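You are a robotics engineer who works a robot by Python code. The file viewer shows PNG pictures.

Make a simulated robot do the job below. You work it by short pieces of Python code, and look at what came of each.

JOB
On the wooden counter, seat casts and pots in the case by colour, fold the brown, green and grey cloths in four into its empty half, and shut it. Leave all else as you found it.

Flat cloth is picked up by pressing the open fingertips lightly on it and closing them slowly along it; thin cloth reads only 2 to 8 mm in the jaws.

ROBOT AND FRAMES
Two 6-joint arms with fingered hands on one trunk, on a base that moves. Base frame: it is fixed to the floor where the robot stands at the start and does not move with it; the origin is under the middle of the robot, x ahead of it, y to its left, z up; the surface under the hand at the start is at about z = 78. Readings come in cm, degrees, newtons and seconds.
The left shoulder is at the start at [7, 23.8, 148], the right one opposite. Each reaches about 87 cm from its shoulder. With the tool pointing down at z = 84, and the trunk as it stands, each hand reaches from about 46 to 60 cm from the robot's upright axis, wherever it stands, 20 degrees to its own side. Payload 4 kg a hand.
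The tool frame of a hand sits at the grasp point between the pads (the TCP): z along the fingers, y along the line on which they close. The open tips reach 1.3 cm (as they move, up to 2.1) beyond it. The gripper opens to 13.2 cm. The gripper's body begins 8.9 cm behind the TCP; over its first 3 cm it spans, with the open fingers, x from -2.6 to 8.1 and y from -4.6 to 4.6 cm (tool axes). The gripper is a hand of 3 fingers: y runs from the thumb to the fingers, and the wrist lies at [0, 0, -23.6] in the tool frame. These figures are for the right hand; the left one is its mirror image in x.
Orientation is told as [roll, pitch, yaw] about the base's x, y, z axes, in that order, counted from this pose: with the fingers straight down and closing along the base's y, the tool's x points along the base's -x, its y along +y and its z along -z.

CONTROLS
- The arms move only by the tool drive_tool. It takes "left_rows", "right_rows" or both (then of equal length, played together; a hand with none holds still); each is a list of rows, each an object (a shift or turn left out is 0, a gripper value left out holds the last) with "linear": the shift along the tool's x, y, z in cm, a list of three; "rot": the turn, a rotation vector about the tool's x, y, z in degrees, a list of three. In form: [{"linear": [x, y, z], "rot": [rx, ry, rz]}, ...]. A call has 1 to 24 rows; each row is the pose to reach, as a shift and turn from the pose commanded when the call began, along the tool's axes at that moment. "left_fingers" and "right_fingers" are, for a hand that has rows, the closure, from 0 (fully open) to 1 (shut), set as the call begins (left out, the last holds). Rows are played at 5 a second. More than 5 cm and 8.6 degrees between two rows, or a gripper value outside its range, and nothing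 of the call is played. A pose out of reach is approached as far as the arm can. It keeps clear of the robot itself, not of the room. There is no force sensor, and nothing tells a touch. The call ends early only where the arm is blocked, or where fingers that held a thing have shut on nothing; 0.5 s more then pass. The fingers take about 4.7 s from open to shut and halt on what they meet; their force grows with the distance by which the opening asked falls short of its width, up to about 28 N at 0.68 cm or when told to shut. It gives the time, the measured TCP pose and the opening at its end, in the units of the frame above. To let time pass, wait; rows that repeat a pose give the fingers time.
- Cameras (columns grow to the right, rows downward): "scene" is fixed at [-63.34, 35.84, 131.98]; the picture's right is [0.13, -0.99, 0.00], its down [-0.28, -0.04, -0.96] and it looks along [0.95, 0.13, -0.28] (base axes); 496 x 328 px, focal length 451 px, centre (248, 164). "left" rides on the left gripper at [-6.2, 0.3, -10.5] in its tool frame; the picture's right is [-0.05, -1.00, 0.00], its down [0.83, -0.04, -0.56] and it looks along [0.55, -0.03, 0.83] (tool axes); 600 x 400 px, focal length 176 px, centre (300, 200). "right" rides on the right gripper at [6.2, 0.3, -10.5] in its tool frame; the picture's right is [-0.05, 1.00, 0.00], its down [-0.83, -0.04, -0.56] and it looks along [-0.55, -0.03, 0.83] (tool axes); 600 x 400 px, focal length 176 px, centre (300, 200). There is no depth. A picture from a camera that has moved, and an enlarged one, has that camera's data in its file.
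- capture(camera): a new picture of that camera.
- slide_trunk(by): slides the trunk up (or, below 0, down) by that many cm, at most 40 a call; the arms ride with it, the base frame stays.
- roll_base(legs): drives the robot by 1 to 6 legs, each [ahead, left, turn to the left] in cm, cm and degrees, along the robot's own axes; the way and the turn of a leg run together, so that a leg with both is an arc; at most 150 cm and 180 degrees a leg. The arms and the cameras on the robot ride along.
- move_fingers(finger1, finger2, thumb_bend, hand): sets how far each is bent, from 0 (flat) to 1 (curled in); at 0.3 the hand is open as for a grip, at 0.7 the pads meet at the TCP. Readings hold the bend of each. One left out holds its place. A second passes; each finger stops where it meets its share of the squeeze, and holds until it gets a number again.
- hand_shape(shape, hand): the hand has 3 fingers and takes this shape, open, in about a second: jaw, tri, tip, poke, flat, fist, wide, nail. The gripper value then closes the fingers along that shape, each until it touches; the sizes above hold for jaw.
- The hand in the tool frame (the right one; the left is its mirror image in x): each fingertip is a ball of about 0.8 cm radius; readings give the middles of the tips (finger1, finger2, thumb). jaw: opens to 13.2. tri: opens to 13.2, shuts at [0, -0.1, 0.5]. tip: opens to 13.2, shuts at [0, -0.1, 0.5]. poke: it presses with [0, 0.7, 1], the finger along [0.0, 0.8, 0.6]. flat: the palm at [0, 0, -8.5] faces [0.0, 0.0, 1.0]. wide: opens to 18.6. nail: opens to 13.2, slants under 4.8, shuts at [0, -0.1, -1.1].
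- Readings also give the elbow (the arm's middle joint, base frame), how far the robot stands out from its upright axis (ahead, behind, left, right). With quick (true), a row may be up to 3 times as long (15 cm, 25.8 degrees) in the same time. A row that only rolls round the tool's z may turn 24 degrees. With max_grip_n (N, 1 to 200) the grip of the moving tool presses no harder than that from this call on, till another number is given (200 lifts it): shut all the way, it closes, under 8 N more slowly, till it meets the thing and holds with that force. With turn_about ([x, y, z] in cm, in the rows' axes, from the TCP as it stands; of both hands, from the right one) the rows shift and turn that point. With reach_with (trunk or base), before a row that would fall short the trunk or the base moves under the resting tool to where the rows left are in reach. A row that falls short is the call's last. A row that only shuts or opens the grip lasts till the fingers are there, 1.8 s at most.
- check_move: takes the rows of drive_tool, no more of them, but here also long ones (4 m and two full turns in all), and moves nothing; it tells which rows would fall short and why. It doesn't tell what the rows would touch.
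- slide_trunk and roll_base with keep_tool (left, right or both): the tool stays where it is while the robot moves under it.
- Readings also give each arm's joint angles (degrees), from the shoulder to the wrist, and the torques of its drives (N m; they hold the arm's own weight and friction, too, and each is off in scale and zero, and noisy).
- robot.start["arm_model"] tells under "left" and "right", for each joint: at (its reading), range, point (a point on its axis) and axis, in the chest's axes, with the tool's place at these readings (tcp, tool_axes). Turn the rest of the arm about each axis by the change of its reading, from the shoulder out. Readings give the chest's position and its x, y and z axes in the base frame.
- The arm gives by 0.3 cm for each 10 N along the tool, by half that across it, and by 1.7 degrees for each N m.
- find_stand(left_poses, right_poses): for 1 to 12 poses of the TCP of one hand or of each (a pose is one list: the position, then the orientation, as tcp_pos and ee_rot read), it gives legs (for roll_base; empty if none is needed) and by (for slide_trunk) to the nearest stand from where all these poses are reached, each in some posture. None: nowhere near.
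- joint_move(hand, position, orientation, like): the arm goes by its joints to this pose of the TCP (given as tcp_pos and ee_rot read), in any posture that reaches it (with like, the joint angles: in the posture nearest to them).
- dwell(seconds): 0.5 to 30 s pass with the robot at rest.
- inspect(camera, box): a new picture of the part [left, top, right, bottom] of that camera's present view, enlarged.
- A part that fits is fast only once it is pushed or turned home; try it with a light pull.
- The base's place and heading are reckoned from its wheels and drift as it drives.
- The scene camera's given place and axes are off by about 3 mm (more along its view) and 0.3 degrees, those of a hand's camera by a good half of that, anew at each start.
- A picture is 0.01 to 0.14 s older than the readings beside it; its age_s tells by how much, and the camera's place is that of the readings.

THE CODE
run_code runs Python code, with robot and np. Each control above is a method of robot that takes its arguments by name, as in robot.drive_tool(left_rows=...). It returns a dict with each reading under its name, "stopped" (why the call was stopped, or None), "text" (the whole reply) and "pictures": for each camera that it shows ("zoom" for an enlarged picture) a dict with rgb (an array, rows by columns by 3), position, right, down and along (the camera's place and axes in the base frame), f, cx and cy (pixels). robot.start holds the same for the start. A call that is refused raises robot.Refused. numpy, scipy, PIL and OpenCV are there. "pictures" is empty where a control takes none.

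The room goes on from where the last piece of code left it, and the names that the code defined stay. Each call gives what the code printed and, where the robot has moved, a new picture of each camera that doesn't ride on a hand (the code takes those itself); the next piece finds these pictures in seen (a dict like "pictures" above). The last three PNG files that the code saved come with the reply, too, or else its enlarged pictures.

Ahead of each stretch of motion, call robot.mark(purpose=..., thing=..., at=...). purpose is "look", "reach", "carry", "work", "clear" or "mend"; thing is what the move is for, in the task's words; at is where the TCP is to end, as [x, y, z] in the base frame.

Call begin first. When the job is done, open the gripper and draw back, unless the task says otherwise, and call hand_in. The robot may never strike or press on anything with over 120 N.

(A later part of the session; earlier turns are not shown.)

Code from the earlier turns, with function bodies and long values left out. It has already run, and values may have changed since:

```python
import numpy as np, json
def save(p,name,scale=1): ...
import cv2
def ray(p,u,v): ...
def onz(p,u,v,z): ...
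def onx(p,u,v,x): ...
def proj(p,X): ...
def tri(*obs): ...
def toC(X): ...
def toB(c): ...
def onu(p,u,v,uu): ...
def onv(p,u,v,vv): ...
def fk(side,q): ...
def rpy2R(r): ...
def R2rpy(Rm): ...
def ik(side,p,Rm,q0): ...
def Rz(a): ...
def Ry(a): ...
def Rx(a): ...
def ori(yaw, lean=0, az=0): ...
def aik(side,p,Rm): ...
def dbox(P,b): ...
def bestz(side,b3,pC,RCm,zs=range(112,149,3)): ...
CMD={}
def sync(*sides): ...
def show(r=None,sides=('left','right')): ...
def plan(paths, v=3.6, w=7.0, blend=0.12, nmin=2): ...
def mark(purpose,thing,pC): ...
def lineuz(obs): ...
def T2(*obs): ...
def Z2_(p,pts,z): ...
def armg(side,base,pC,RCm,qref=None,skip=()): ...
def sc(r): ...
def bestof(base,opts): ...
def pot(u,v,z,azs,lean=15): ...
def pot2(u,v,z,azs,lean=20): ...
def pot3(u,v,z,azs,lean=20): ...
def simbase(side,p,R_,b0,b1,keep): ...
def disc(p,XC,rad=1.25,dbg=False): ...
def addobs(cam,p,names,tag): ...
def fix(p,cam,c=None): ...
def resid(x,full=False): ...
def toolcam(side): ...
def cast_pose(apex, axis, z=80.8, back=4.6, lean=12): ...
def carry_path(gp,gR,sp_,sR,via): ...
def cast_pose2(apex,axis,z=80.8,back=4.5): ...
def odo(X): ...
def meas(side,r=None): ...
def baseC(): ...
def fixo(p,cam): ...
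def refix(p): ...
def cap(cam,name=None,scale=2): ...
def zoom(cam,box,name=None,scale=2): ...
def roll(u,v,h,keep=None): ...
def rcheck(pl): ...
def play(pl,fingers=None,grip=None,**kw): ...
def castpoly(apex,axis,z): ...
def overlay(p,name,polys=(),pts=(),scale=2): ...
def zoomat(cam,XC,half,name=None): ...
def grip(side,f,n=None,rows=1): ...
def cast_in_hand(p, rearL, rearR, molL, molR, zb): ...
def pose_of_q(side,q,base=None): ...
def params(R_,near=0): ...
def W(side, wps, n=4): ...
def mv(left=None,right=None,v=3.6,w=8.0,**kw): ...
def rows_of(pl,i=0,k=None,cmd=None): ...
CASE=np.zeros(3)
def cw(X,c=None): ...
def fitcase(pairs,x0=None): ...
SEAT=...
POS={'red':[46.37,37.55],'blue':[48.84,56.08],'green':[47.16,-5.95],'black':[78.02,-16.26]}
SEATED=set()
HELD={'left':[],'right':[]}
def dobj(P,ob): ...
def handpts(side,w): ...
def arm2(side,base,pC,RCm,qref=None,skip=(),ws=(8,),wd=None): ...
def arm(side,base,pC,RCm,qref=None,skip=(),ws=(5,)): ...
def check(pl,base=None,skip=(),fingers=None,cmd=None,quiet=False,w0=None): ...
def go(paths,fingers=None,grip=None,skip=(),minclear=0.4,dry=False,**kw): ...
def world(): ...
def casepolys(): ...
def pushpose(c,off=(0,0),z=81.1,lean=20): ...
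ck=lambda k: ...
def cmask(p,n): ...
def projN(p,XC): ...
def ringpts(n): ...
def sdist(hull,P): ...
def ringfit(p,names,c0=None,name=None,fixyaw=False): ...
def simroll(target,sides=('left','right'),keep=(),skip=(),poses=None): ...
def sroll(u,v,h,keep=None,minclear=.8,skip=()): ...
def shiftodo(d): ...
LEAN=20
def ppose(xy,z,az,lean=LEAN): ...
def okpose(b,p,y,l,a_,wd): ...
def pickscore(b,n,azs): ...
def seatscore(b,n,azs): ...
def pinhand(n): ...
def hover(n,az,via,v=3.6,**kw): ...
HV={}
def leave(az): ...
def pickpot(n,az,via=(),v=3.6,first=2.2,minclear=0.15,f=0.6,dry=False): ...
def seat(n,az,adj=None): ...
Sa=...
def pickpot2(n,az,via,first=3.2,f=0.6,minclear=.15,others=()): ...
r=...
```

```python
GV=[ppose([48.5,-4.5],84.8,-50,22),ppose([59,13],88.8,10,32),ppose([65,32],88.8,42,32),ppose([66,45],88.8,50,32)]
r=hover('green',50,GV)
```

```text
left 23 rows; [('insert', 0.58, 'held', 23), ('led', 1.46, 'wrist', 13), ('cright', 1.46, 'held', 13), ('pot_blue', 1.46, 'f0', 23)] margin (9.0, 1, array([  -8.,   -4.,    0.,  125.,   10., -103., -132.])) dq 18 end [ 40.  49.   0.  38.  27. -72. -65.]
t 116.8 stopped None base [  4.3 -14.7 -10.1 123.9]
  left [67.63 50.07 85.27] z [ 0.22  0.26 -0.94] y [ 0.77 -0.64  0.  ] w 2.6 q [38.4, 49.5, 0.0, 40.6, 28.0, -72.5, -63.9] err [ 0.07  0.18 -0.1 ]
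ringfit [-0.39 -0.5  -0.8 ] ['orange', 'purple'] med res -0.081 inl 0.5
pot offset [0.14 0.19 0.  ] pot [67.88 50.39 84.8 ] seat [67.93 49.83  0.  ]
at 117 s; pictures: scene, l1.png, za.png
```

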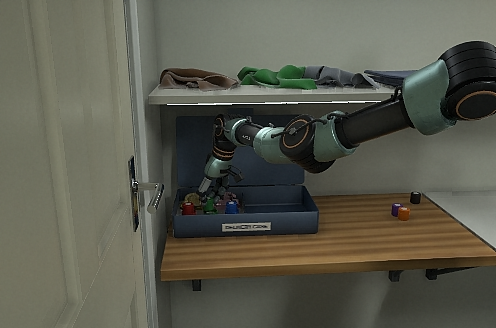

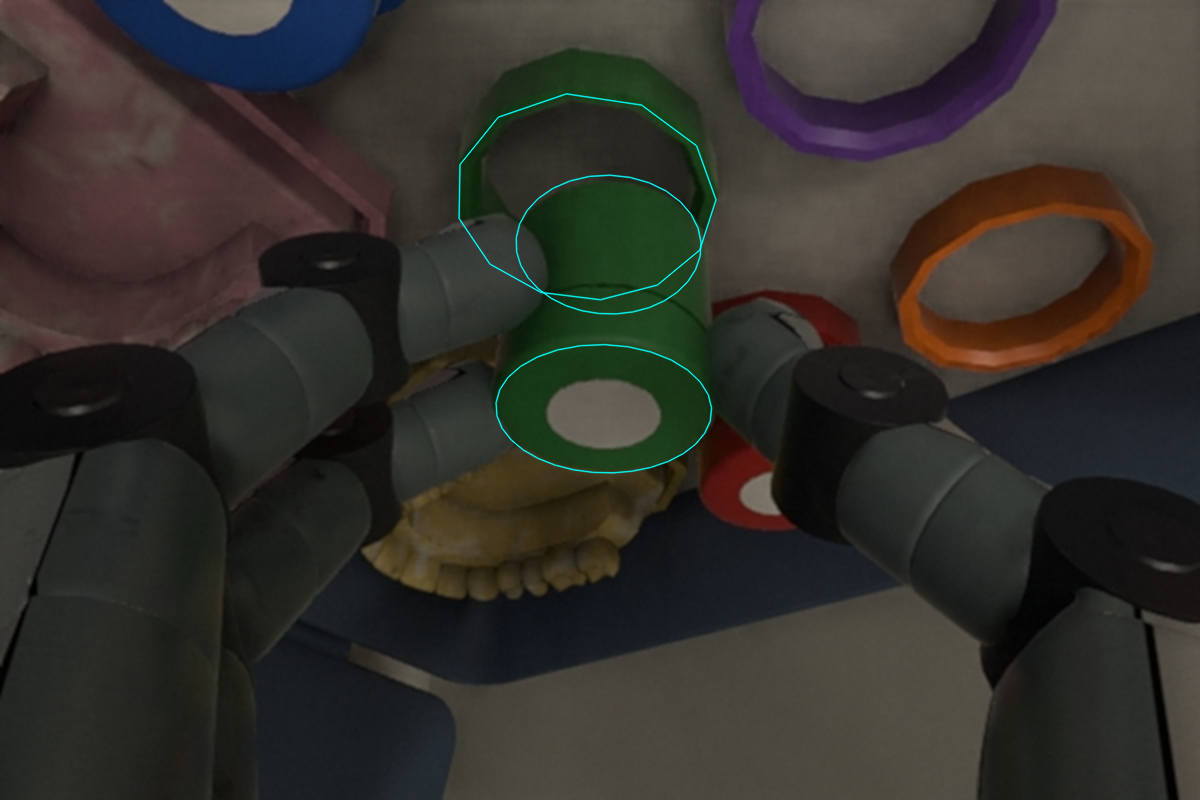

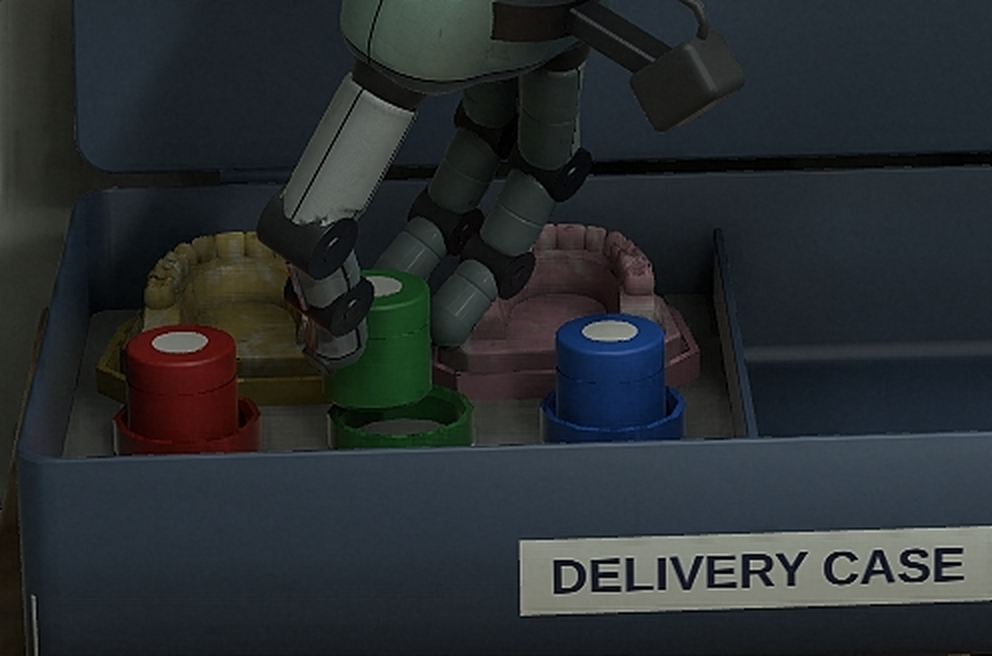

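```python
shiftodo([0,0]);CASE[:]=[-.5,-.5,-.8]
r=seat('green',50,adj=np.array([0.02,-0.58,0]));save(pinhand('green')[0],'l1.png',2)
if r: r=pickpot2('orange',-15,[leave(50),ppose([65,42],88,40,27),ppose([65,18],88,10,27)],first=2.2,f=0.62)
if r:
    OV=[ppose([65,-6.5],85,-12,22),ppose([65,14],88.8,15,32),ppose([64,34],88.8,42,32),ppose([62,50],88.8,50,30)]
    r=hover('orange',50,OV)
```

```text
adjust [ 0.02 -0.58  0.  ]
left 4 rows; [('insert', 0.21, 'f0', 4), ('pot_blue', 0.39, 'f0', 4), ('cast_pink', 1.19, 'f0', 4), ('cast_yellow', 2.6, 'f0', 1)] margin (16.6, 4, array([ 38.,  48.,   0.,  39.,  27., -71., -64.])) dq 2 end [ 38.  48.   0.  39.  27. -71. -64.]
t 118.7 stopped None base [  4.2 -14.7 -10.  123.9]
  left [67.6  49.35 83.86] z [ 0.22  0.27 -0.94] y [ 0.77 -0.64  0.  ] w 2.55 q [36.8, 48.5, 0.0, 41.1, 27.9, -71.3, -62.8] err [0.01 0.04 0.07]
t 119.9 left w 3.6 tips [[-1.23, 2.63, 0.53], [1.26, 2.61, 0.51], [-0.04, -2.72, 0.37]] pos [67.57 49.33 83.87]
left 19 rows; [('pot_green', 0.28, 'th0', 1), ('pot_blue', 0.58, 'f0', 1), ('insert', 0.85, 'f0', 1), ('cast_pink', 0.89, 'f0', 1)] margin (3.4, 19, array([ 21.,  -8.,   0.,  95.,  -7., -96., -95.])) dq 18 end [ 21.  -8.   0.  95.  -7. -96. -95.]
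t 124.8 stopped None base [  4.2 -14.9 -10.1 123.9]
  left [65.34 -6.99 84.29] z [ 0.33 -0.09 -0.94] y [-0.26 -0.97 -0.  ] w 4.97 q [20.8, -8.3, 0.0, 95.3, -6.7, -95.9, -95.2] err [0.03 0.04 0.02]
seen off by [ 0.   -0.05]
left 3 rows; [('pot_purple', 0.96, 'th0', 2), ('pot_orange', 0.98, 'th0', 3), ('counter', 1.21, 'f0', 3)] margin (4.0, 1, array([ 21.,  -8.,   0.,  94.,  -6., -95., -95.])) dq 4 end [ 19.  -8.   0.  91.  -6. -90. -95.]
t 125.8 stopped None base [  4.2 -14.9 -10.  123.9]
  left [65.28 -7.04 80.84] z [ 0.33 -0.09 -0.94] y [-0.26 -0.97 -0.  ] w 4.97 q [18.9, -8.0, 0.0, 91.6, -6.4, -90.3, -94.8] err [-0.02 -0.01 -0.05]
t 127.7 left w 2.52 tips [[-1.24, 1.72, 0.54], [1.14, 2.11, 0.57], [-0.11, -2.09, 0.39]] pos [65.29 -7.04 80.86]
offset [3.12 0.76 0.  ]
left 22 rows; [('pot_purple', 0.16, 'held', 1), ('insert', 0.58, 'held', 22), ('pot_red', 0.81, 'f0', 22), ('led', 0.95, 'fore', 18)] margin (2.8, 2, array([ 19.,  -8.,   0.,  98.,  -7., -95., -93.])) dq 14 end [ 34.  56.   0.  36.  37. -69. -71.]
NOT RUN: clearance
at 128 s; pictures: scene, l1.png, zb.png, l2.png
```

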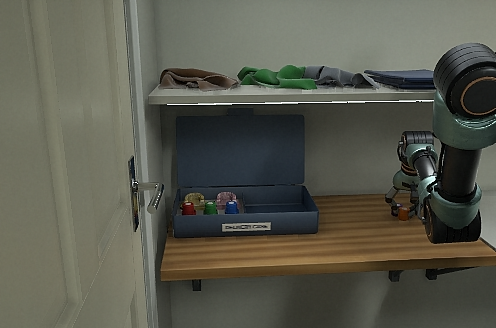

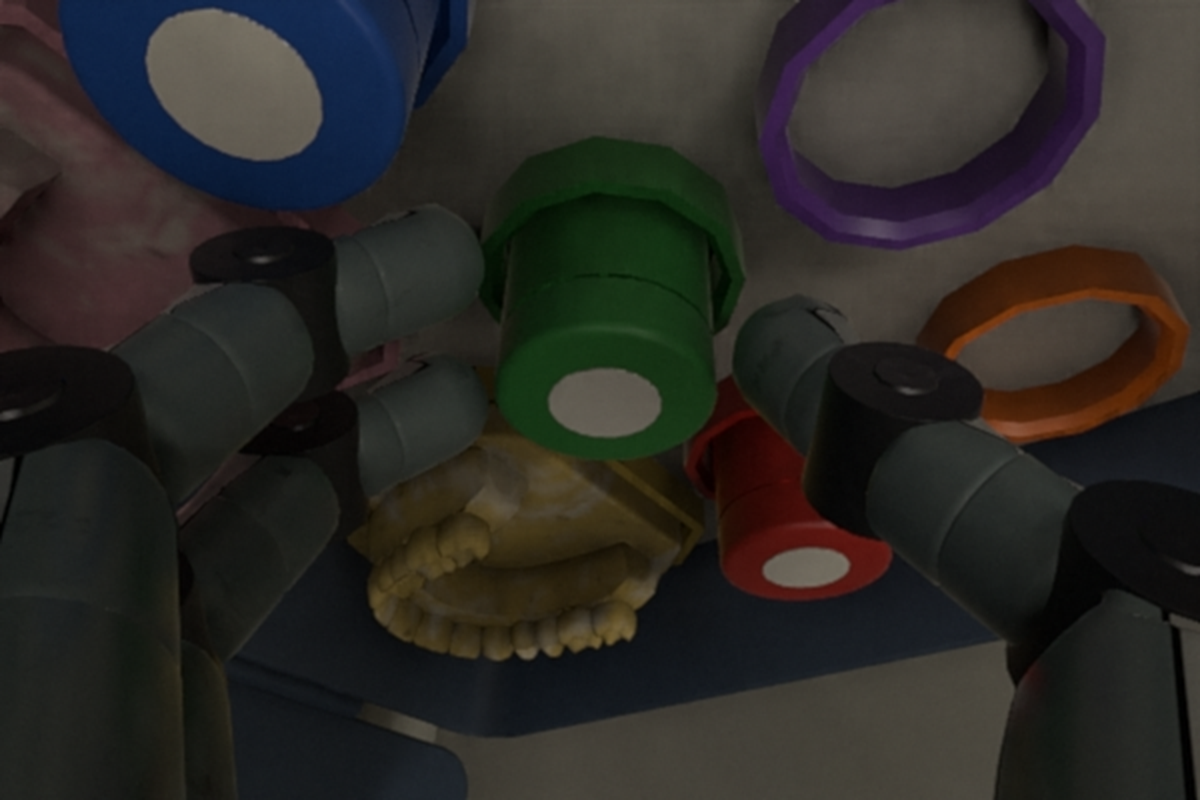

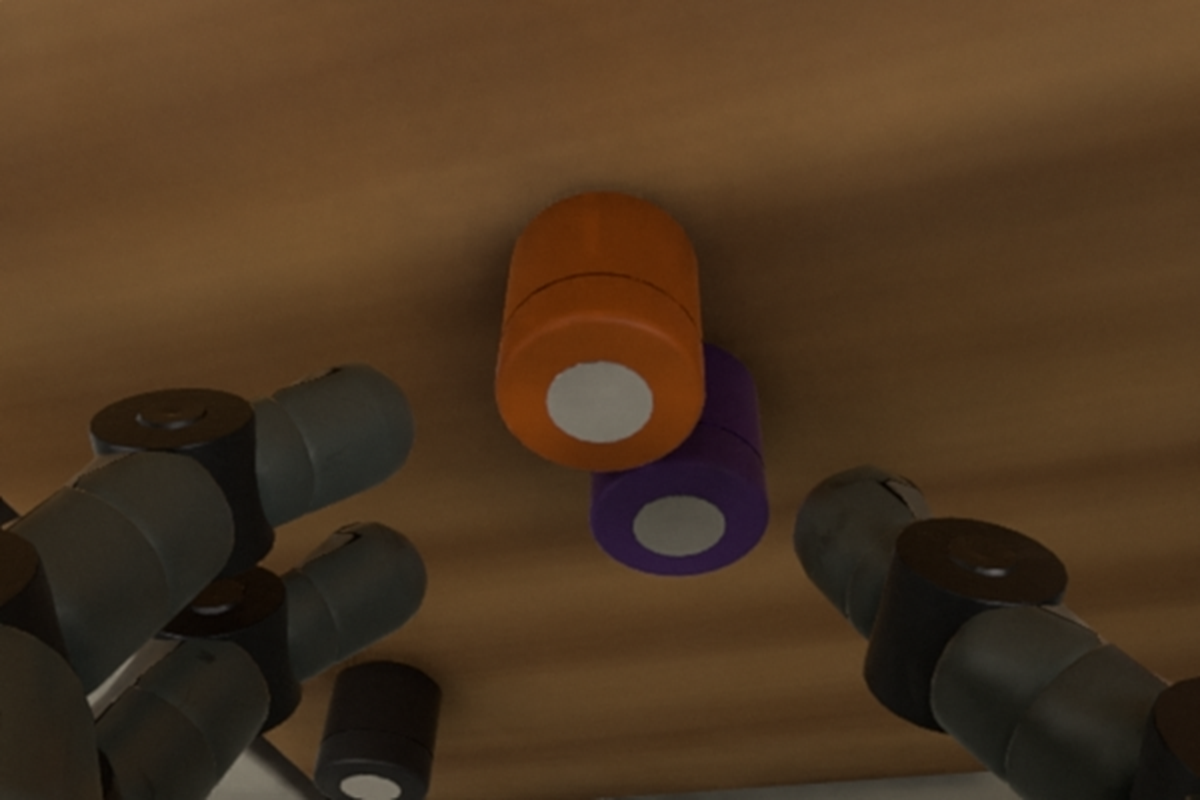

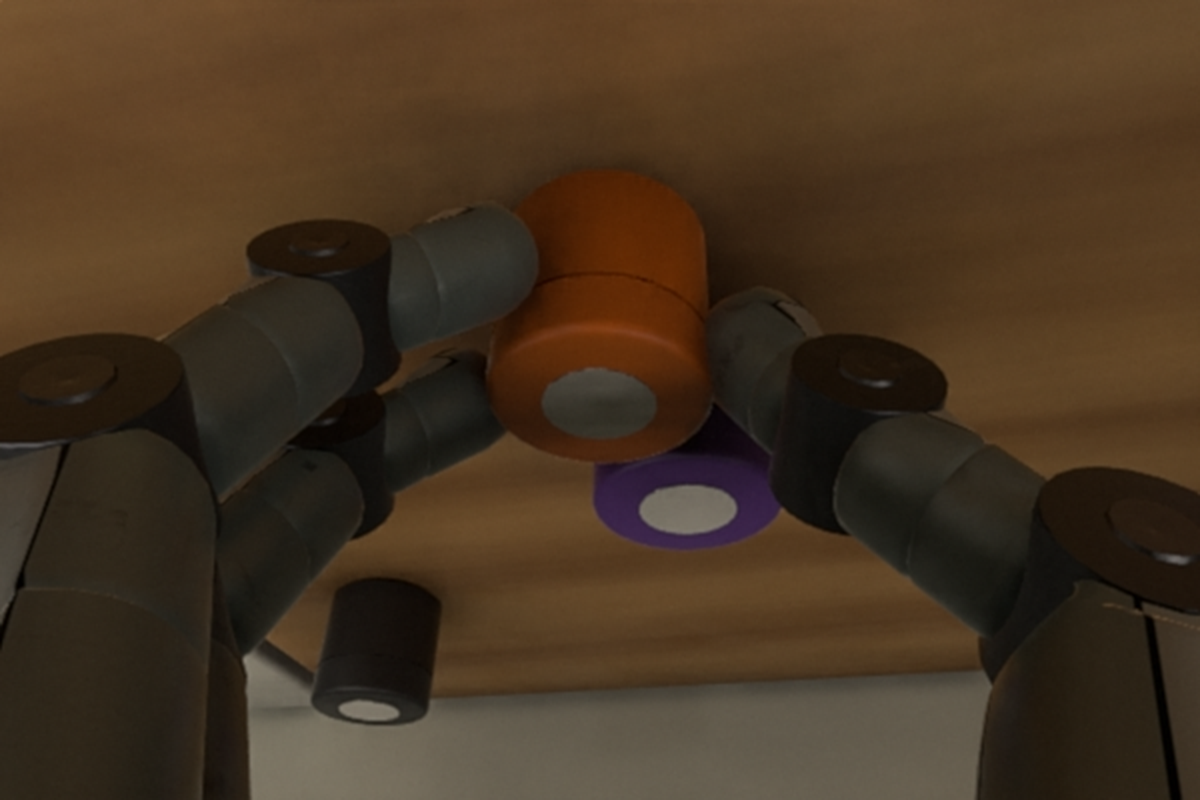

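```python
_h=HELD['left'];HELD['left']=[];_s=set(SEATED)
for n,add in (('orange',[]),('purple',['orange']),('black',['orange','purple'])):
    SEATED.update(add)
    for az in (20,30,35,40,45,50,60,70):
        p,y,l,a_=ppose(cw([*SEAT[n],0]),83.35,az);r_=arm2('left',baseC(),p,ori(y,l,a_),ws=(2.5,3.7),skip=('insert',))
        p2,y2,l2,a2=ppose(cw([*SEAT[n],0]),87.4,az,25);r2=arm('left',baseC(),p2,ori(y2,l2,a2),ws=(2.5,))
        print(n,az,(r_[1],sorted([(v[0],k,v[1]) for k,v in r_[2].items()])[:3]) if r_ else None,r2[1:] if r2 else None)
SEATED.clear();SEATED.update(_s);HELD['left']=_h
```

```text
orange 20 (-1.1, [(0.06, 'cleft', 'th0'), (1.27, 'pot_red', 'f0'), (1.58, 'cfront', 'th1')]) (22.4, 1.46, ('led', 'fore'))
orange 30 (6.9, [(0.39, 'cleft', 'th0'), (0.88, 'pot_red', 'f0'), (1.16, 'cfront', 'th1')]) (26.5, 1.51, ('led', 'fore'))
orange 35 (8.8, [(0.58, 'cleft', 'th0'), (0.65, 'pot_red', 'f0'), (0.98, 'cfront', 'th1')]) (27.8, 1.55, ('led', 'fore'))
orange 40 (9.9, [(0.43, 'pot_red', 'f0'), (0.8, 'cleft', 'th0'), (0.82, 'cfront', 'th1')]) (28.5, 1.59, ('led', 'fore'))
orange 45 (10.3, [(0.23, 'pot_red', 'f0'), (0.69, 'cfront', 'th1'), (1.01, 'cleft', 'th0')]) (28.8, 1.61, ('led', 'fore'))
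orange 50 (10.1, [(0.06, 'pot_red', 'f0'), (0.58, 'cfront', 'th1'), (1.19, 'cleft', 'th0')]) (28.7, 1.55, ('led', 'fore'))
orange 60 (7.4, [(-0.21, 'pot_red', 'f0'), (0.37, 'cfront', 'th0'), (1.4, 'pot_green', 'f1')]) (26.9, 1.6, ('led', 'fore'))
orange 70 (0.5, [(-0.4, 'pot_red', 'f0'), (0.24, 'cfront', 'th0'), (1.4, 'pot_green', 'f1')]) (23.1, 1.64, ('led', 'fore'))
purple 20 (32.7, [(1.27, 'pot_green', 'f0'), (1.39, 'pot_orange', 'th0'), (1.58, 'cfront', 'th1')]) (43.9, 1.22, ('led', 'fore'))
purple 30 (34.8, [(0.88, 'pot_green', 'f0'), (1.16, 'cfront', 'th1'), (1.77, 'pot_orange', 'th0')]) (46.1, 1.32, ('led', 'fore'))
purple 35 (35.4, [(0.65, 'pot_green', 'f0'), (0.98, 'cfront', 'th1'), (1.96, 'pot_orange', 'th0')]) (46.7, 1.41, ('led', 'fore'))
purple 40 (35.7, [(0.43, 'pot_green', 'f0'), (0.82, 'cfront', 'th1'), (2.13, 'pot_blue', 'f1')]) (47.0, 1.51, ('led', 'fore'))
purple 45 (35.6, [(0.23, 'pot_green', 'f0'), (0.69, 'cfront', 'th1'), (1.87, 'pot_blue', 'f1')]) (46.2, 1.62, ('led', 'fore'))
purple 50 (35.3, [(0.06, 'pot_green', 'f0'), (0.58, 'cfront', 'th1'), (1.65, 'pot_blue', 'f1')]) (43.4, 1.73, ('led', 'fore'))
purple 60 (33.6, [(-0.21, 'pot_green', 'f0'), (0.37, 'cfront', 'th0'), (1.39, 'pot_blue', 'f1')]) (37.9, 1.94, ('led', 'fore'))
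purple 70 (30.6, [(-0.4, 'pot_green', 'f0'), (0.24, 'cfront', 'th0'), (1.38, 'pot_blue', 'f1')]) (33.0, 2.11, ('shelf', 'wrist'))
black 20 (48.7, [(-0.2, 'divider', 'f0'), (1.27, 'pot_blue', 'f0'), (1.38, 'pot_purple', 'th0')]) (57.0, 0.93, ('led', 'fore'))
black 30 (45.8, [(-0.18, 'divider', 'f0'), (0.88, 'pot_blue', 'f0'), (1.16, 'cfront', 'th1')]) (52.9, 1.2, ('led', 'fore'))
black 35 (44.0, [(-0.13, 'divider', 'f0'), (0.65, 'pot_blue', 'f0'), (0.98, 'cfront', 'th1')]) (49.3, 1.37, ('led', 'fore'))
black 40 (42.0, [(-0.06, 'divider', 'f0'), (0.43, 'pot_blue', 'f0'), (0.82, 'cfront', 'th1')]) (45.5, 1.54, ('led', 'fore'))
black 45 (39.9, [(-0.02, 'divider', 'f0'), (0.23, 'pot_blue', 'f0'), (0.69, 'cfront', 'th1')]) (41.9, 1.7, ('led', 'fore'))
black 50 (37.8, [(0.03, 'divider', 'f0'), (0.06, 'pot_blue', 'f0'), (0.58, 'cfront', 'th1')]) (38.4, 1.85, ('led', 'fore'))
black 60 (33.7, [(-0.21, 'pot_blue', 'f0'), (0.22, 'divider', 'f0'), (0.37, 'cfront', 'th0')]) (31.9, 2.11, ('shelf', 'wrist'))
black 70 (29.9, [(-0.4, 'pot_blue', 'f0'), (0.24, 'cfront', 'th0'), (0.53, 'divider', 'f0')]) (26.3, 2.11, ('shelf', 'wrist'))
at 128 s; pictures: none, as the robot has not moved
```

```python
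def pinhand(n):
    t_,Rm=meas('left');g=t_+0.5*Rm[:,2]+[0,0,0.9];p=zoomat('left',g,5.5)
    c=proj(p,toB(g));sc_=p['f']/((toB(g)-p['position'])@p['along'])
    q=dict(p);m=np.zeros(p['rgb'].shape[:2],np.uint8);cv2.ellipse(m,(int(c[0]),int(c[1])),(int(1.25*sc_),int(.85*sc_)),0,0,360,1,-1);q['rgb']=p['rgb']*m[...,None]
    d=disc(q,g);return p,(toC(onz(p,*d[0],g[2]))-g if d else np.zeros(3))
print(pinhand('orange')[1])
OV=[ppose([64.7,-6.6],85,-12,22),ppose([65,14],88.8,15,32),ppose([64.5,34],88.8,38,32),ppose([62.5,50],88.7,40,30)]
r=hover('orange',37,OV,minclear=0.1)
```

```text
[-0.46 -0.03  0.  ]
left 22 rows; [('pot_purple', 0.21, 'held', 1), ('insert', 0.58, 'held', 22), ('led', 0.74, 'fore', 18), ('pot_red', 1.03, 'f0', 22)] margin (2.0, 2, array([ 19.,  -9.,   0.,  98.,  -8., -95., -93.])) dq 16 end [ 33.  58.   0.  35.  44. -67. -87.]
t 133.3 stopped None base [  4.2 -14.7 -10.1 123.9]
  left [62.67 56.02 85.42] z [ 0.28  0.21 -0.94] y [ 0.6 -0.8  0. ] w 2.3 q [29.5, 58.9, 0.0, 38.9, 46.4, -67.5, -84.2] err [-0.03  0.03  0.05]
ringfit [-0.18 -0.46 -0.8 ] ['purple'] med res -0.021 inl 0.46
pot offset [0.02 0.1  0.  ] pot [62.83 56.22 84.95] seat [63.16 56.13  0.  ]
at 133 s; pictures: scene, l1.png, za.png
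```

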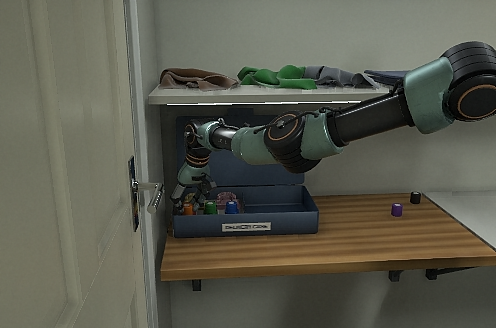

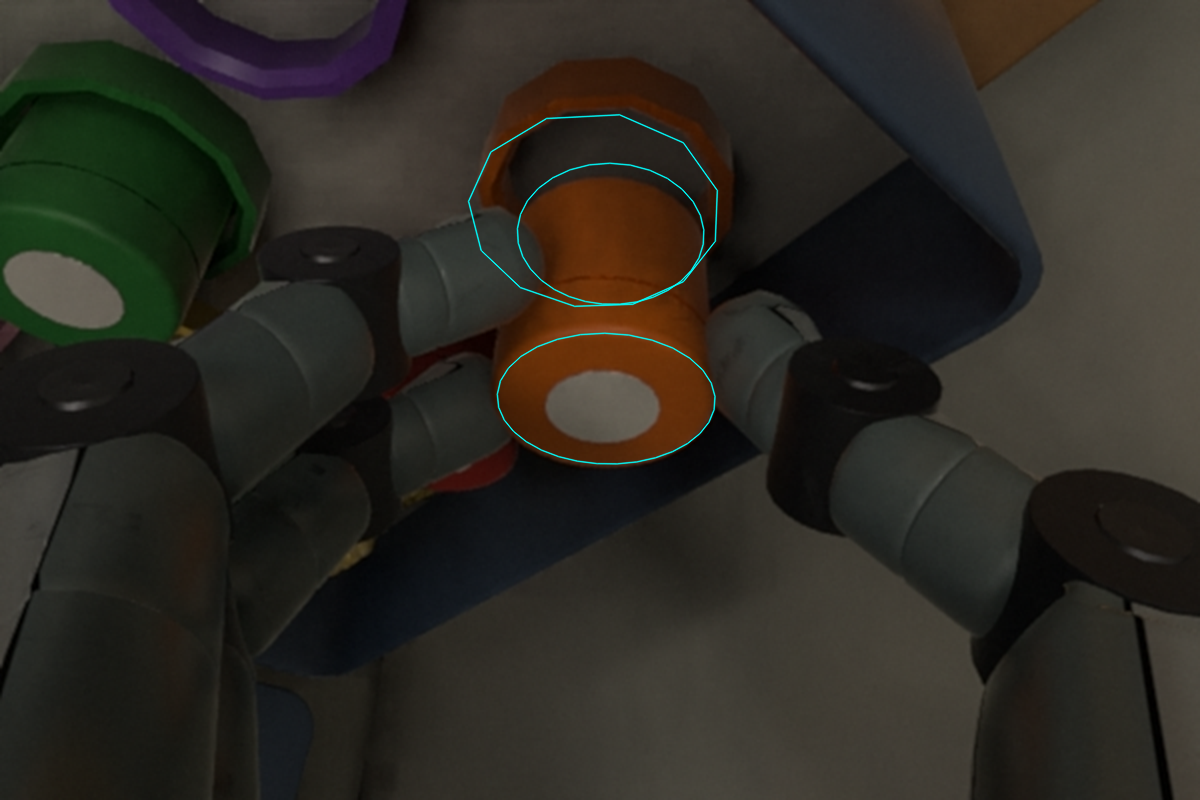

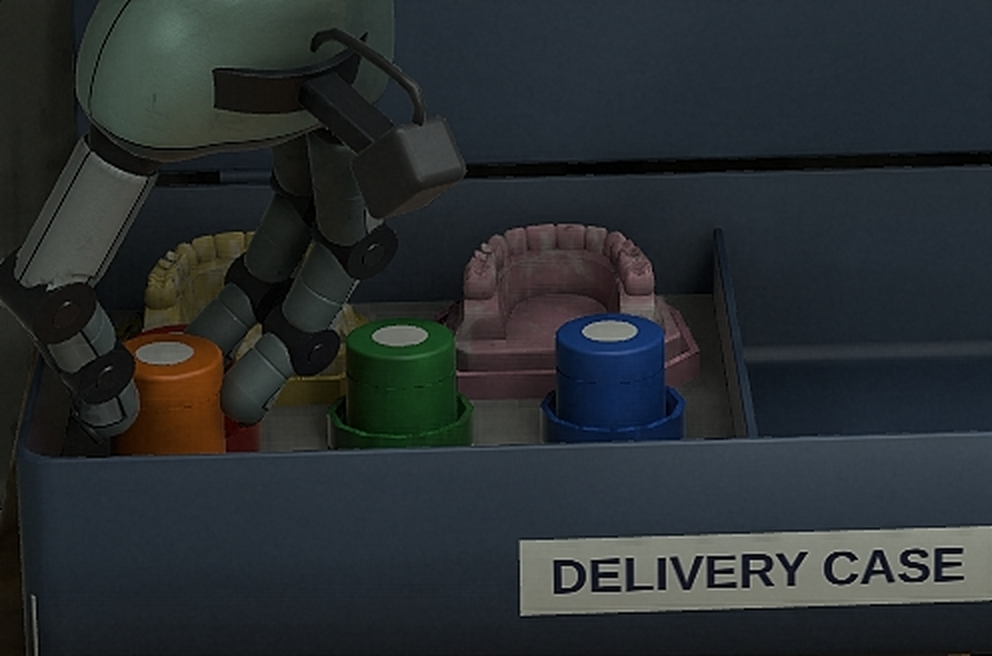

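```python
def seat(n,az,adj,f=0.74,zt=83.22):
    c=CMD['left'][0]+np.array(adj);dz=HV['g'][2]-zt;HELD['left']=[]
    r=mv([(c-[0,0,.4],az-180,LEAN,az),(c-[0,0,dz],az-180,LEAN,az)],v=0.8,blend=.1,minclear=-.1)
    if not r or r['stopped']: return None
    mark('clear',n+' pot',c+[0,0,2]);r=grip('left',f);SEATED.add(n);return r
CASE[:]=[-.42,-.4,-.8]
r=seat('orange',37,[-.07,-.1,0]);save(pinhand('orange')[0],'zc.png',2)
if r:
    r=mv([leave(37)],v=2.2,minclear=.05,dry=True)
    r=pickpot2('purple',-30,[leave(37),ppose([63,46],88,38,27),ppose([66,18],88,5,27)],first=2.0,f=0.63,minclear=0.05)
if r:
    PV=[ppose([68,-5.5],85,-25,22),ppose([66,14],88.8,10,32),ppose([65,32],88.8,30,32),ppose([63,45],88.7,28,30)]
    r=hover('purple',25,PV,minclear=0.1)
```

```text
left 4 rows; [('insert', 0.06, 'f0', 4), ('pot_red', 0.94, 'f0', 2), ('cfront', 0.96, 'th1', 4), ('cleft', 1.3, 'th0', 4)] margin (11.2, 4, array([ 33.,  57.,   0.,  33.,  44., -65., -87.])) dq 6 end [ 33.  57.   0.  33.  44. -65. -87.]
t 134.6 stopped None base [  4.1 -14.8 -10.  123.9]
  left [62.48 55.82 84.11] z [ 0.28  0.21 -0.94] y [ 0.6 -0.8  0. ] w 2.4 q [29.8, 57.7, 0.0, 36.8, 45.7, -65.5, -85.1] err [-0.15 -0.07  0.47]
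t 135.8 left w 3.45 tips [[-1.24, 2.38, 0.51], [1.19, 2.57, 0.51], [-0.11, -2.59, 0.42]] pos [62.6  55.89 83.69]
left 3 rows; [('pot_orange', 0.17, 'th0', 1), ('insert', 0.58, 'f0', 1), ('pot_red', 0.83, 'f0', 1), ('cfront', 0.99, 'th0', 1)] margin (12.9, 1, array([ 32.,  57.,   0.,  35.,  44., -66., -86.])) dq 4 end [ 29.  60.   0.  42.  47. -70. -83.]
left 21 rows; [('pot_orange', 0.27, 'th0', 1), ('insert', 0.63, 'f0', 1), ('cleft', 0.81, 'th0', 1), ('pot_red', 0.81, 'f0', 1)] margin (13.0, 1, array([ 32.,  57.,   0.,  35.,  45., -66., -86.])) dq 14 end [  27.   -2.    0.   86.    5.  -94. -108.]
t 141.0 stopped None base [  4.2 -14.8 -10.1 123.9]
  left [68.4  -6.25 84.23] z [ 0.3  -0.17 -0.94] y [-0.5  -0.87 -0.  ] w 4.9 q [26.5, -2.3, 0.0, 87.2, 4.3, -94.5, -108.2] err [ 0.   -0.04 -0.04]
seen off by [0.04 0.05]
left 3 rows; [('pot_purple', 0.94, 'th0', 2), ('counter', 1.21, 'f0', 3)] margin (18.5, 3, array([  25.,   -2.,    0.,   83.,    5.,  -89., -109.])) dq 4 end [  25.   -2.    0.   83.    5.  -89. -109.]
t 142.0 stopped None base [  4.2 -14.9 -10.  123.9]
  left [68.37 -6.14 80.84] z [ 0.3  -0.17 -0.94] y [-0.5  -0.87 -0.  ] w 4.9 q [24.8, -1.9, 0.0, 83.5, 4.6, -89.1, -108.8] err [-0.04  0.08 -0.05]
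t 144.1 left w 2.33 tips [[-1.2, 1.81, 0.59], [1.14, 2.39, 0.56], [0.04, -1.73, 0.4]] pos [68.37 -6.15 80.89]
offset [ 0.03 -0.29  0.  ]
left 20 rows; [('led', 0.44, 'fore', 17), ('insert', 0.58, 'held', 20), ('shelf', 0.74, 'fore', 17), ('pot_green', 1.37, 'f0', 20)] margin (18.3, 1, array([  25.,   -2.,    0.,   86.,    5.,  -91., -107.])) dq 18 end [ 14.  62.   0.  57.  57. -68. -83.]
t 149.3 stopped None base [  4.2 -14.7 -10.  123.9]
  left [62.61 49.89 85.4 ] z [ 0.31  0.15 -0.94] y [ 0.42 -0.91 -0.  ] w 2.27 q [11.7, 63.6, 0.0, 59.6, 58.3, -67.3, -81.1] err [-0.07 -0.03  0.03]
pot offset [-0.41 -0.06  0.  ] pot [62.35 49.9  84.93] seat [62.83 49.99  0.  ]
at 149 s; pictures: scene, l2.png, l1.png, za.png
```

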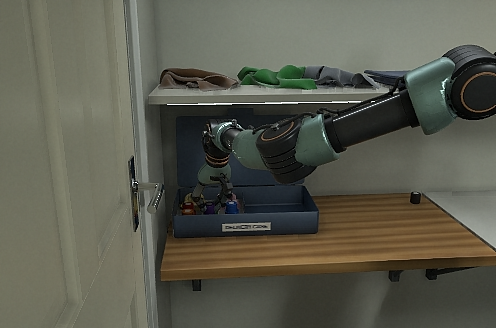

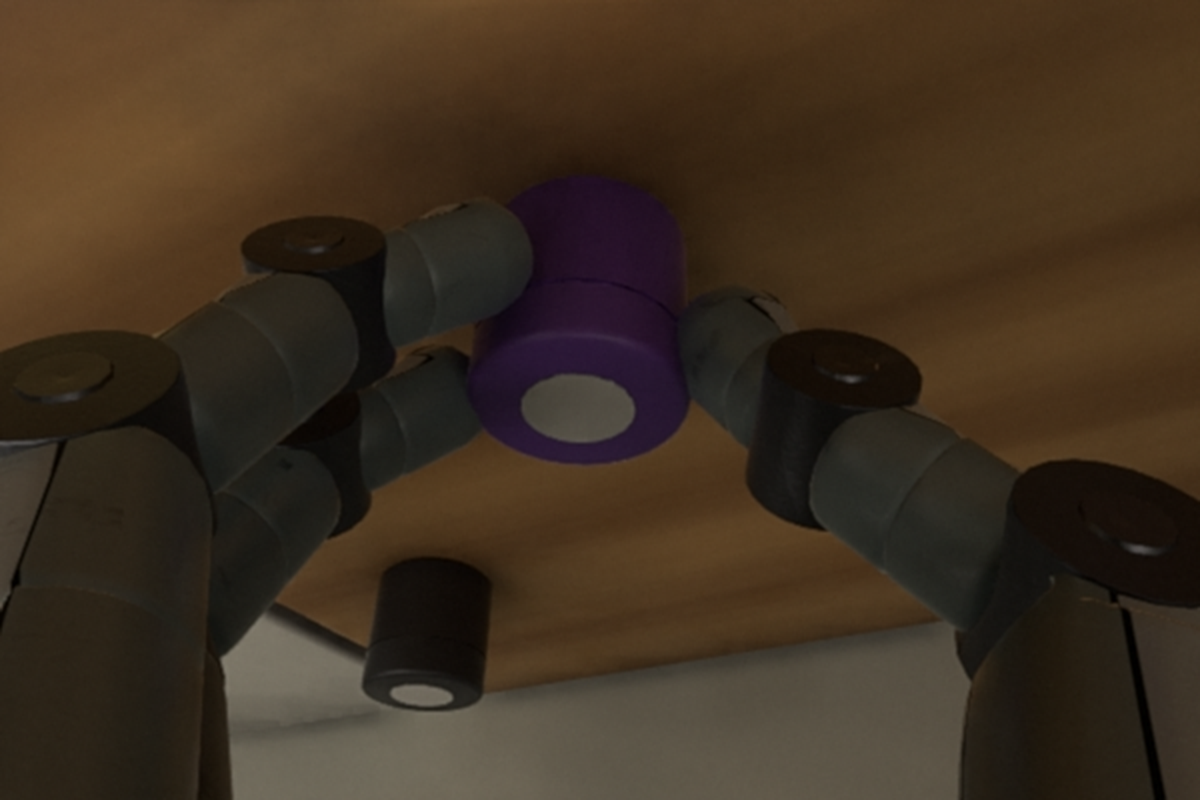

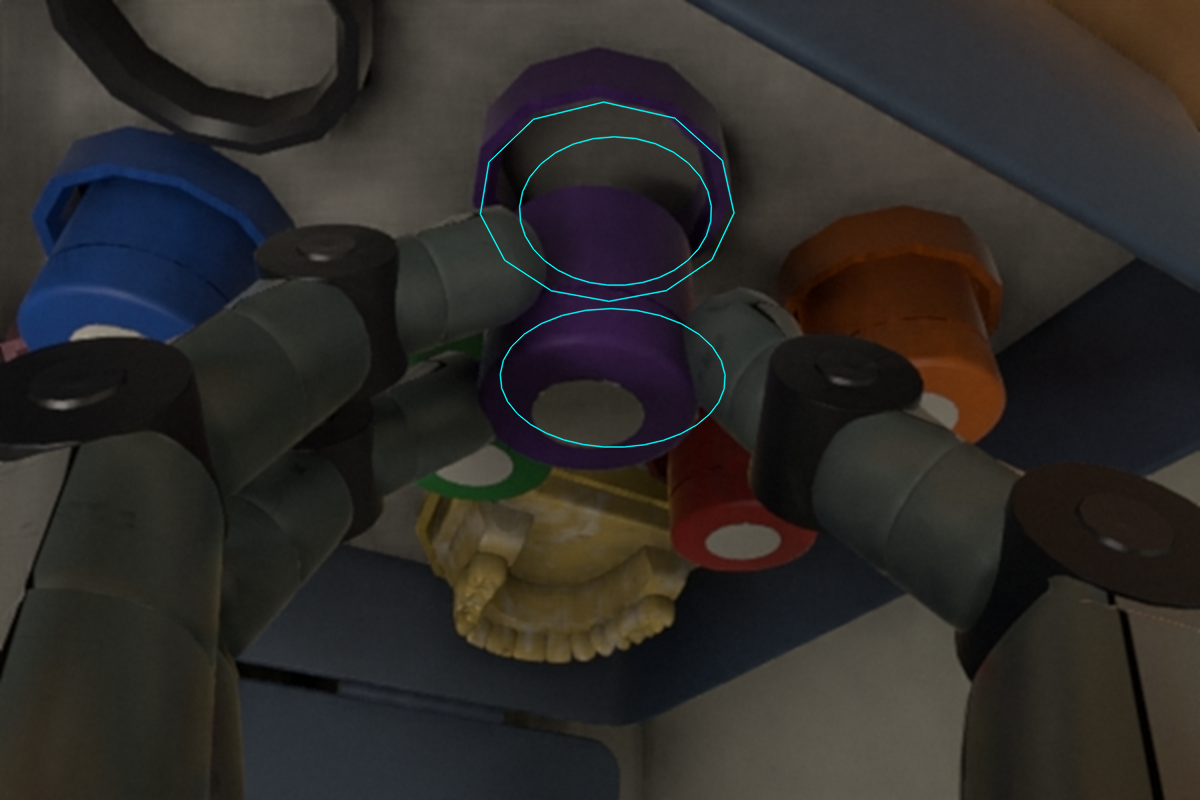

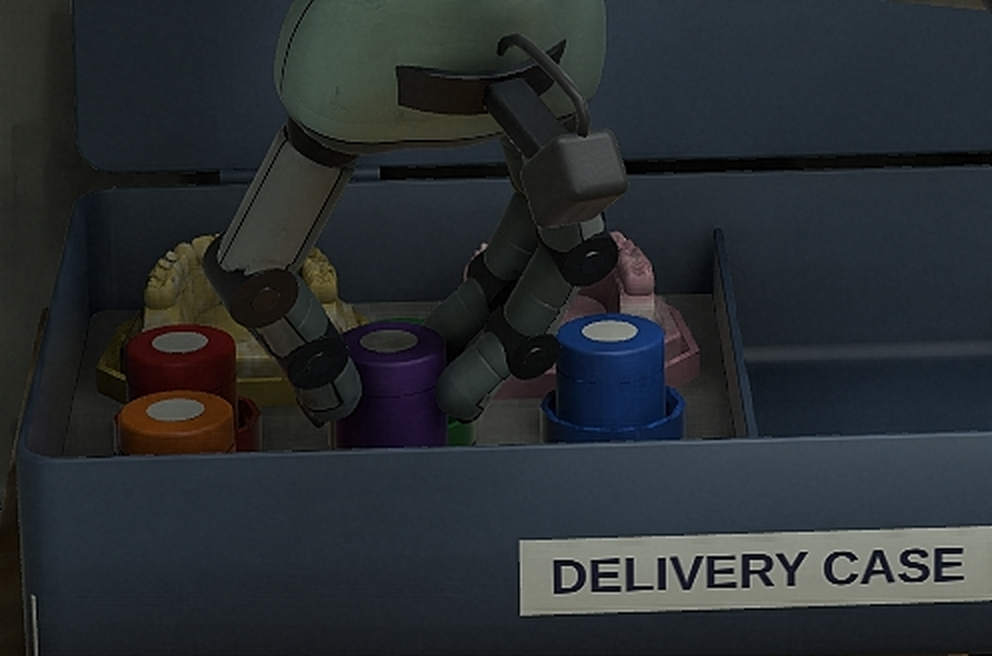

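```python
p=HV['p'];d_=np.array([np.cos(np.radians(25)),np.sin(np.radians(25)),0])
top=Z2_(p,[(588,413)],HV['g'][2]+.9)[0];bot=Z2_(p,[(597,186)],HV['g'][2]-2.42)[0]+1.5*d_;ring=Z2_(p,[(599,98)],81.88)[0]+2.1*d_
print(top,bot,ring,cw([*SEAT['purple'],0]))
adj=(ring-(bot*.7+top*.3))*[1,1,0];print(adj)
r=seat('purple',25,adj);save(pinhand('purple')[0],'zc.png',2)
if r:
    Sa=zoom('scene',[170,175,270,230],'za.png')
    r=pickpot2('black',-30,[leave(25),ppose([64,40],88,25,27),ppose([69,16],88,5,27),ppose([75,-8],86,-22,22)],first=2.0,f=0.62,minclear=0.05)
```

```text
[63.09 49.92 85.83] [63.3  50.01 82.51] [62.88 49.78 81.88] [62.83 49.99  0.  ]
[-0.36 -0.21 -0.  ]
left 4 rows; [('insert', 0.08, 'f0', 4), ('cfront', 1.17, 'th1', 4), ('pot_green', 1.43, 'f0', 1), ('pot_orange', 2.28, 'th0', 1)] margin (35.2, 4, array([ 12.,  61.,   0.,  57.,  57., -66., -83.])) dq 3 end [ 12.  61.   0.  57.  57. -66. -83.]
t 150.6 stopped None base [  4.1 -14.7 -10.  123.9]
  left [62.22 49.68 83.76] z [ 0.31  0.15 -0.94] y [ 0.42 -0.91 -0.  ] w 2.3 q [10.6, 62.4, 0.0, 59.0, 57.7, -65.6, -81.3] err [-0.1  -0.04  0.1 ]
t 151.7 left w 3.35 tips [[-1.18, 2.4, 0.5], [1.24, 2.55, 0.53], [-0.08, -2.55, 0.47]] pos [62.28 49.68 83.73]
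left 22 rows; [('pot_purple', 0.28, 'th0', 1), ('insert', 0.67, 'f0', 1), ('led', 1.16, 'fore', 4), ('cfront', 1.24, 'th0', 1)] margin (13.6, 22, array([  53.,   -9.,    0.,   40.,   -1.,  -74., -103.])) dq 14 end [  53.   -9.    0.   40.   -1.  -74. -103.]
t 157.3 stopped None base [  4.3 -14.9 -10.1 123.9]
  left [ 77.91 -16.19  84.26] z [ 0.3  -0.17 -0.94] y [-0.5  -0.87 -0.  ] w 5.12 q [51.7, -9.5, 0.0, 43.1, -1.3, -75.3, -103.4] err [ 0.04 -0.01 -0.01]
seen off by [ 0.01 -0.04]
left 3 rows; [('pot_black', 1.06, 'th0', 3), ('counter', 1.21, 'f0', 3)] margin (11.1, 3, array([  54.,   -9.,    0.,   33.,   -1.,  -68., -104.])) dq 6 end [  54.   -9.    0.   33.   -1.  -68. -104.]
t 158.5 stopped None base [  4.2 -14.9 -10.  123.9]
  left [ 77.89 -16.17  80.9 ] z [ 0.3  -0.17 -0.94] y [-0.5  -0.87 -0.  ] w 5.12 q [52.8, -9.1, 0.0, 35.0, -1.0, -68.5, -103.4] err [0.02 0.   0.01]
t 160.8 left w 2.5 tips [[-1.19, 1.59, 0.44], [1.25, 2.17, 0.51], [0.04, -2.1, 0.38]] pos [ 77.92 -16.17  80.87]
offset [ 0.11 -0.15  0.  ]
at 161 s; pictures: scene, za.png, zb.png, l2.png
```

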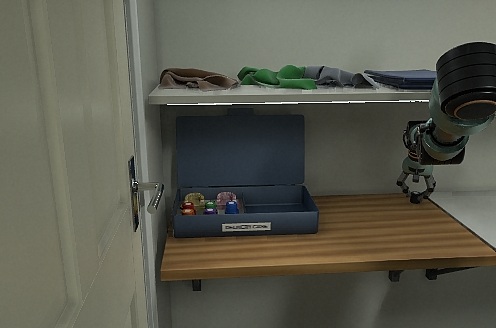

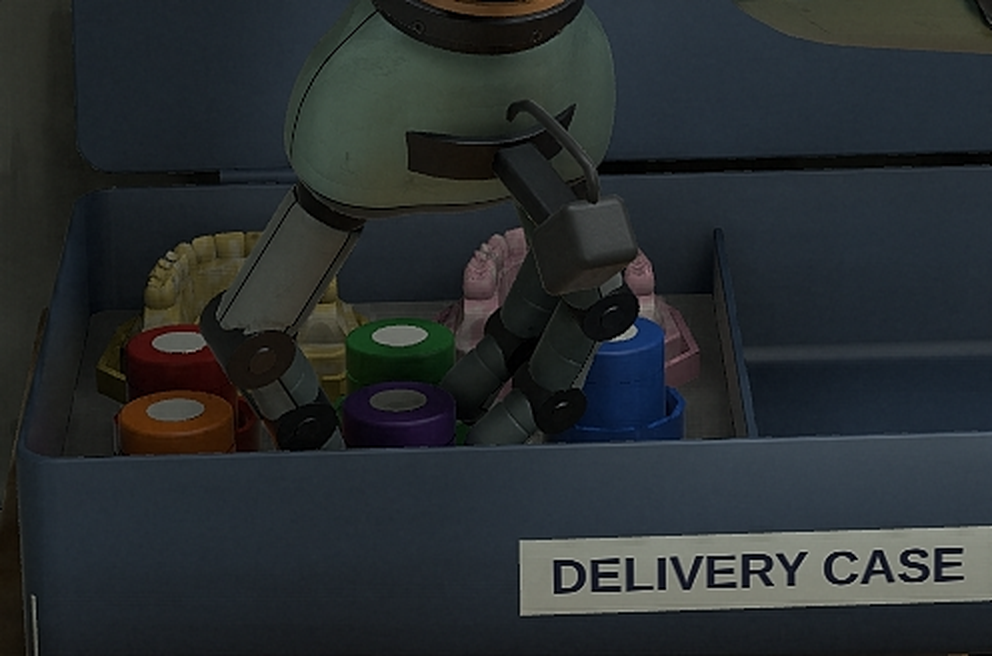

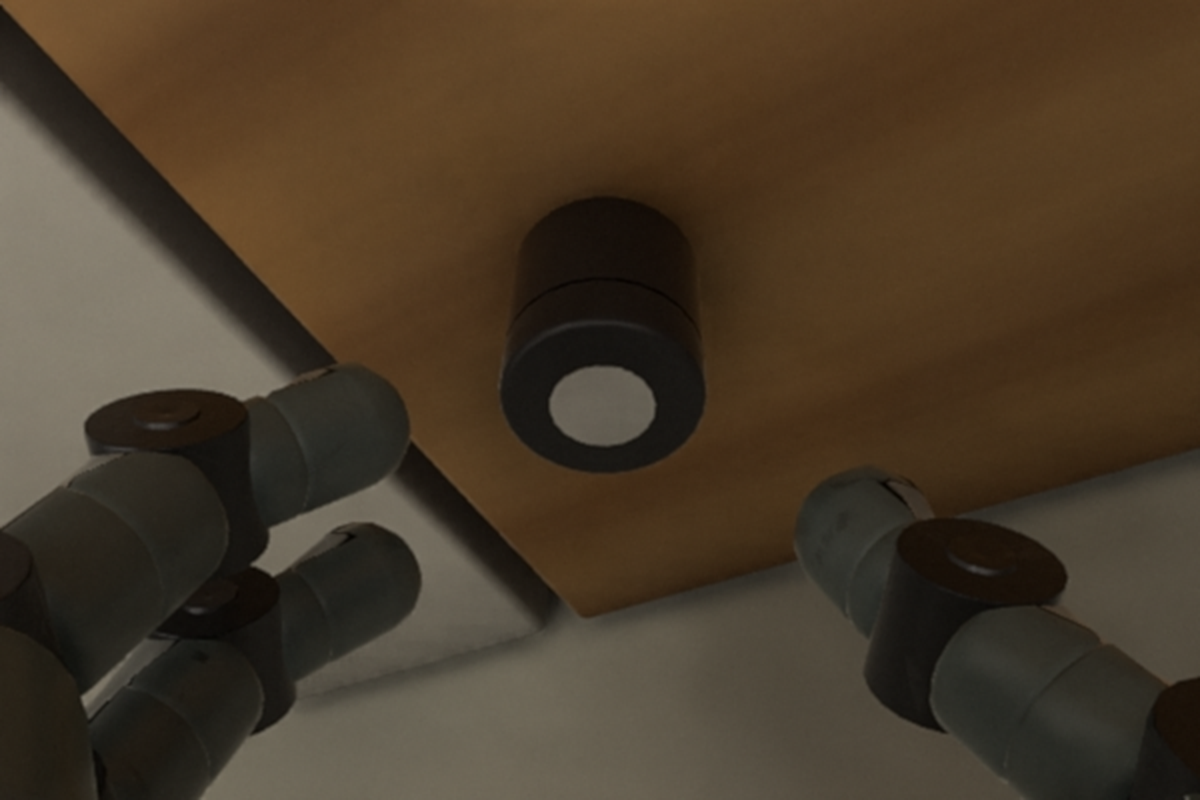

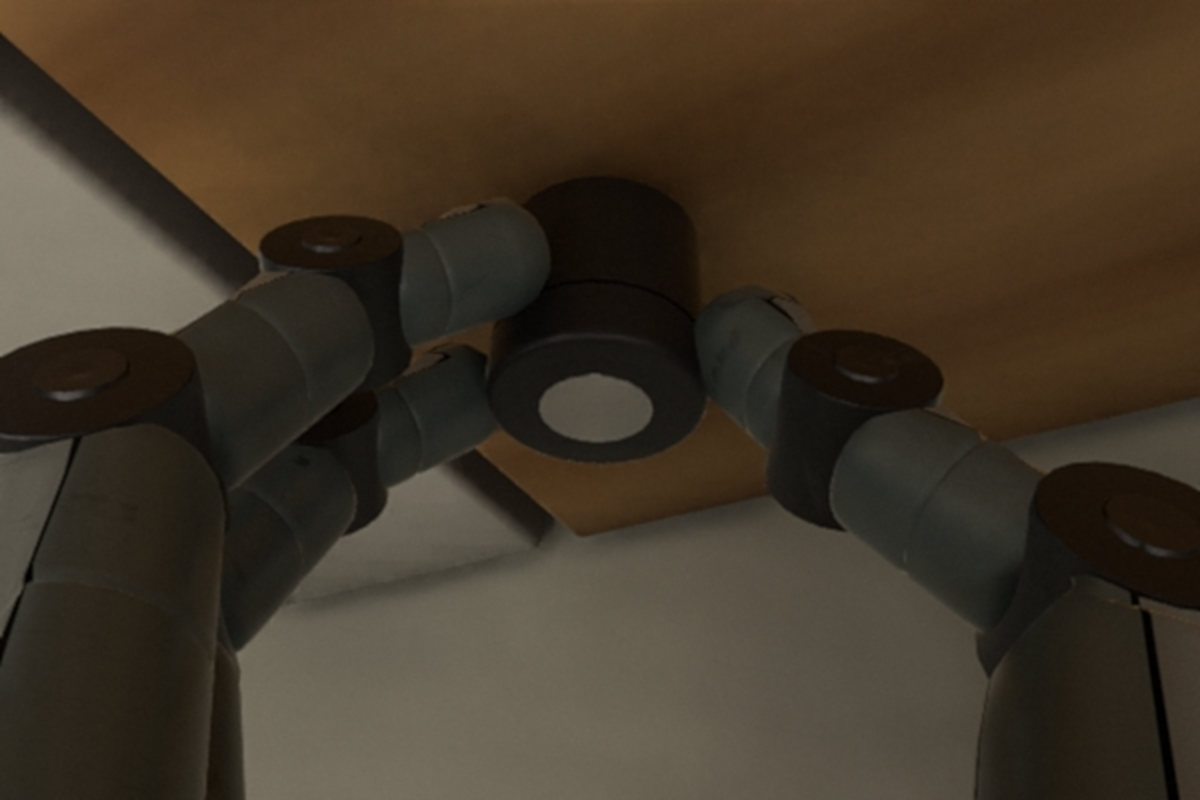

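```python
BV=[ppose([77,-15],84.8,-28,21),ppose([69,13],88.8,10,32),ppose([66,28],88.8,28,32),ppose([63.5,39],88.4,35,30)]
r=hover('black',35,BV,minclear=0.1)
```

```text
left 21 rows; [('insert', 0.58, 'held', 21), ('pot_blue', 1.08, 'f0', 21), ('divider', 1.09, 'f0', 21), ('led', 1.35, 'fore', 19)] margin (14.1, 1, array([  52.,   -9.,    0.,   37.,   -1.,  -70., -103.])) dq 12 end [  7.  62.   0.  74.  51. -72. -57.]
t 166.2 stopped None base [  4.1 -14.7 -10.1 123.9]
  left [62.64 43.67 85.38] z [ 0.28  0.2  -0.94] y [ 0.58 -0.82 -0.01] w 2.35 q [6.6, 62.1, 0.0, 75.1, 50.0, -72.7, -56.2] err [ 0.03 -0.04  0.01]
pot offset [0.23 0.2  0.  ] pot [63.   43.98 84.91] seat [62.75 43.81  0.  ]
at 166 s; pictures: scene, l1.png, za.png
```

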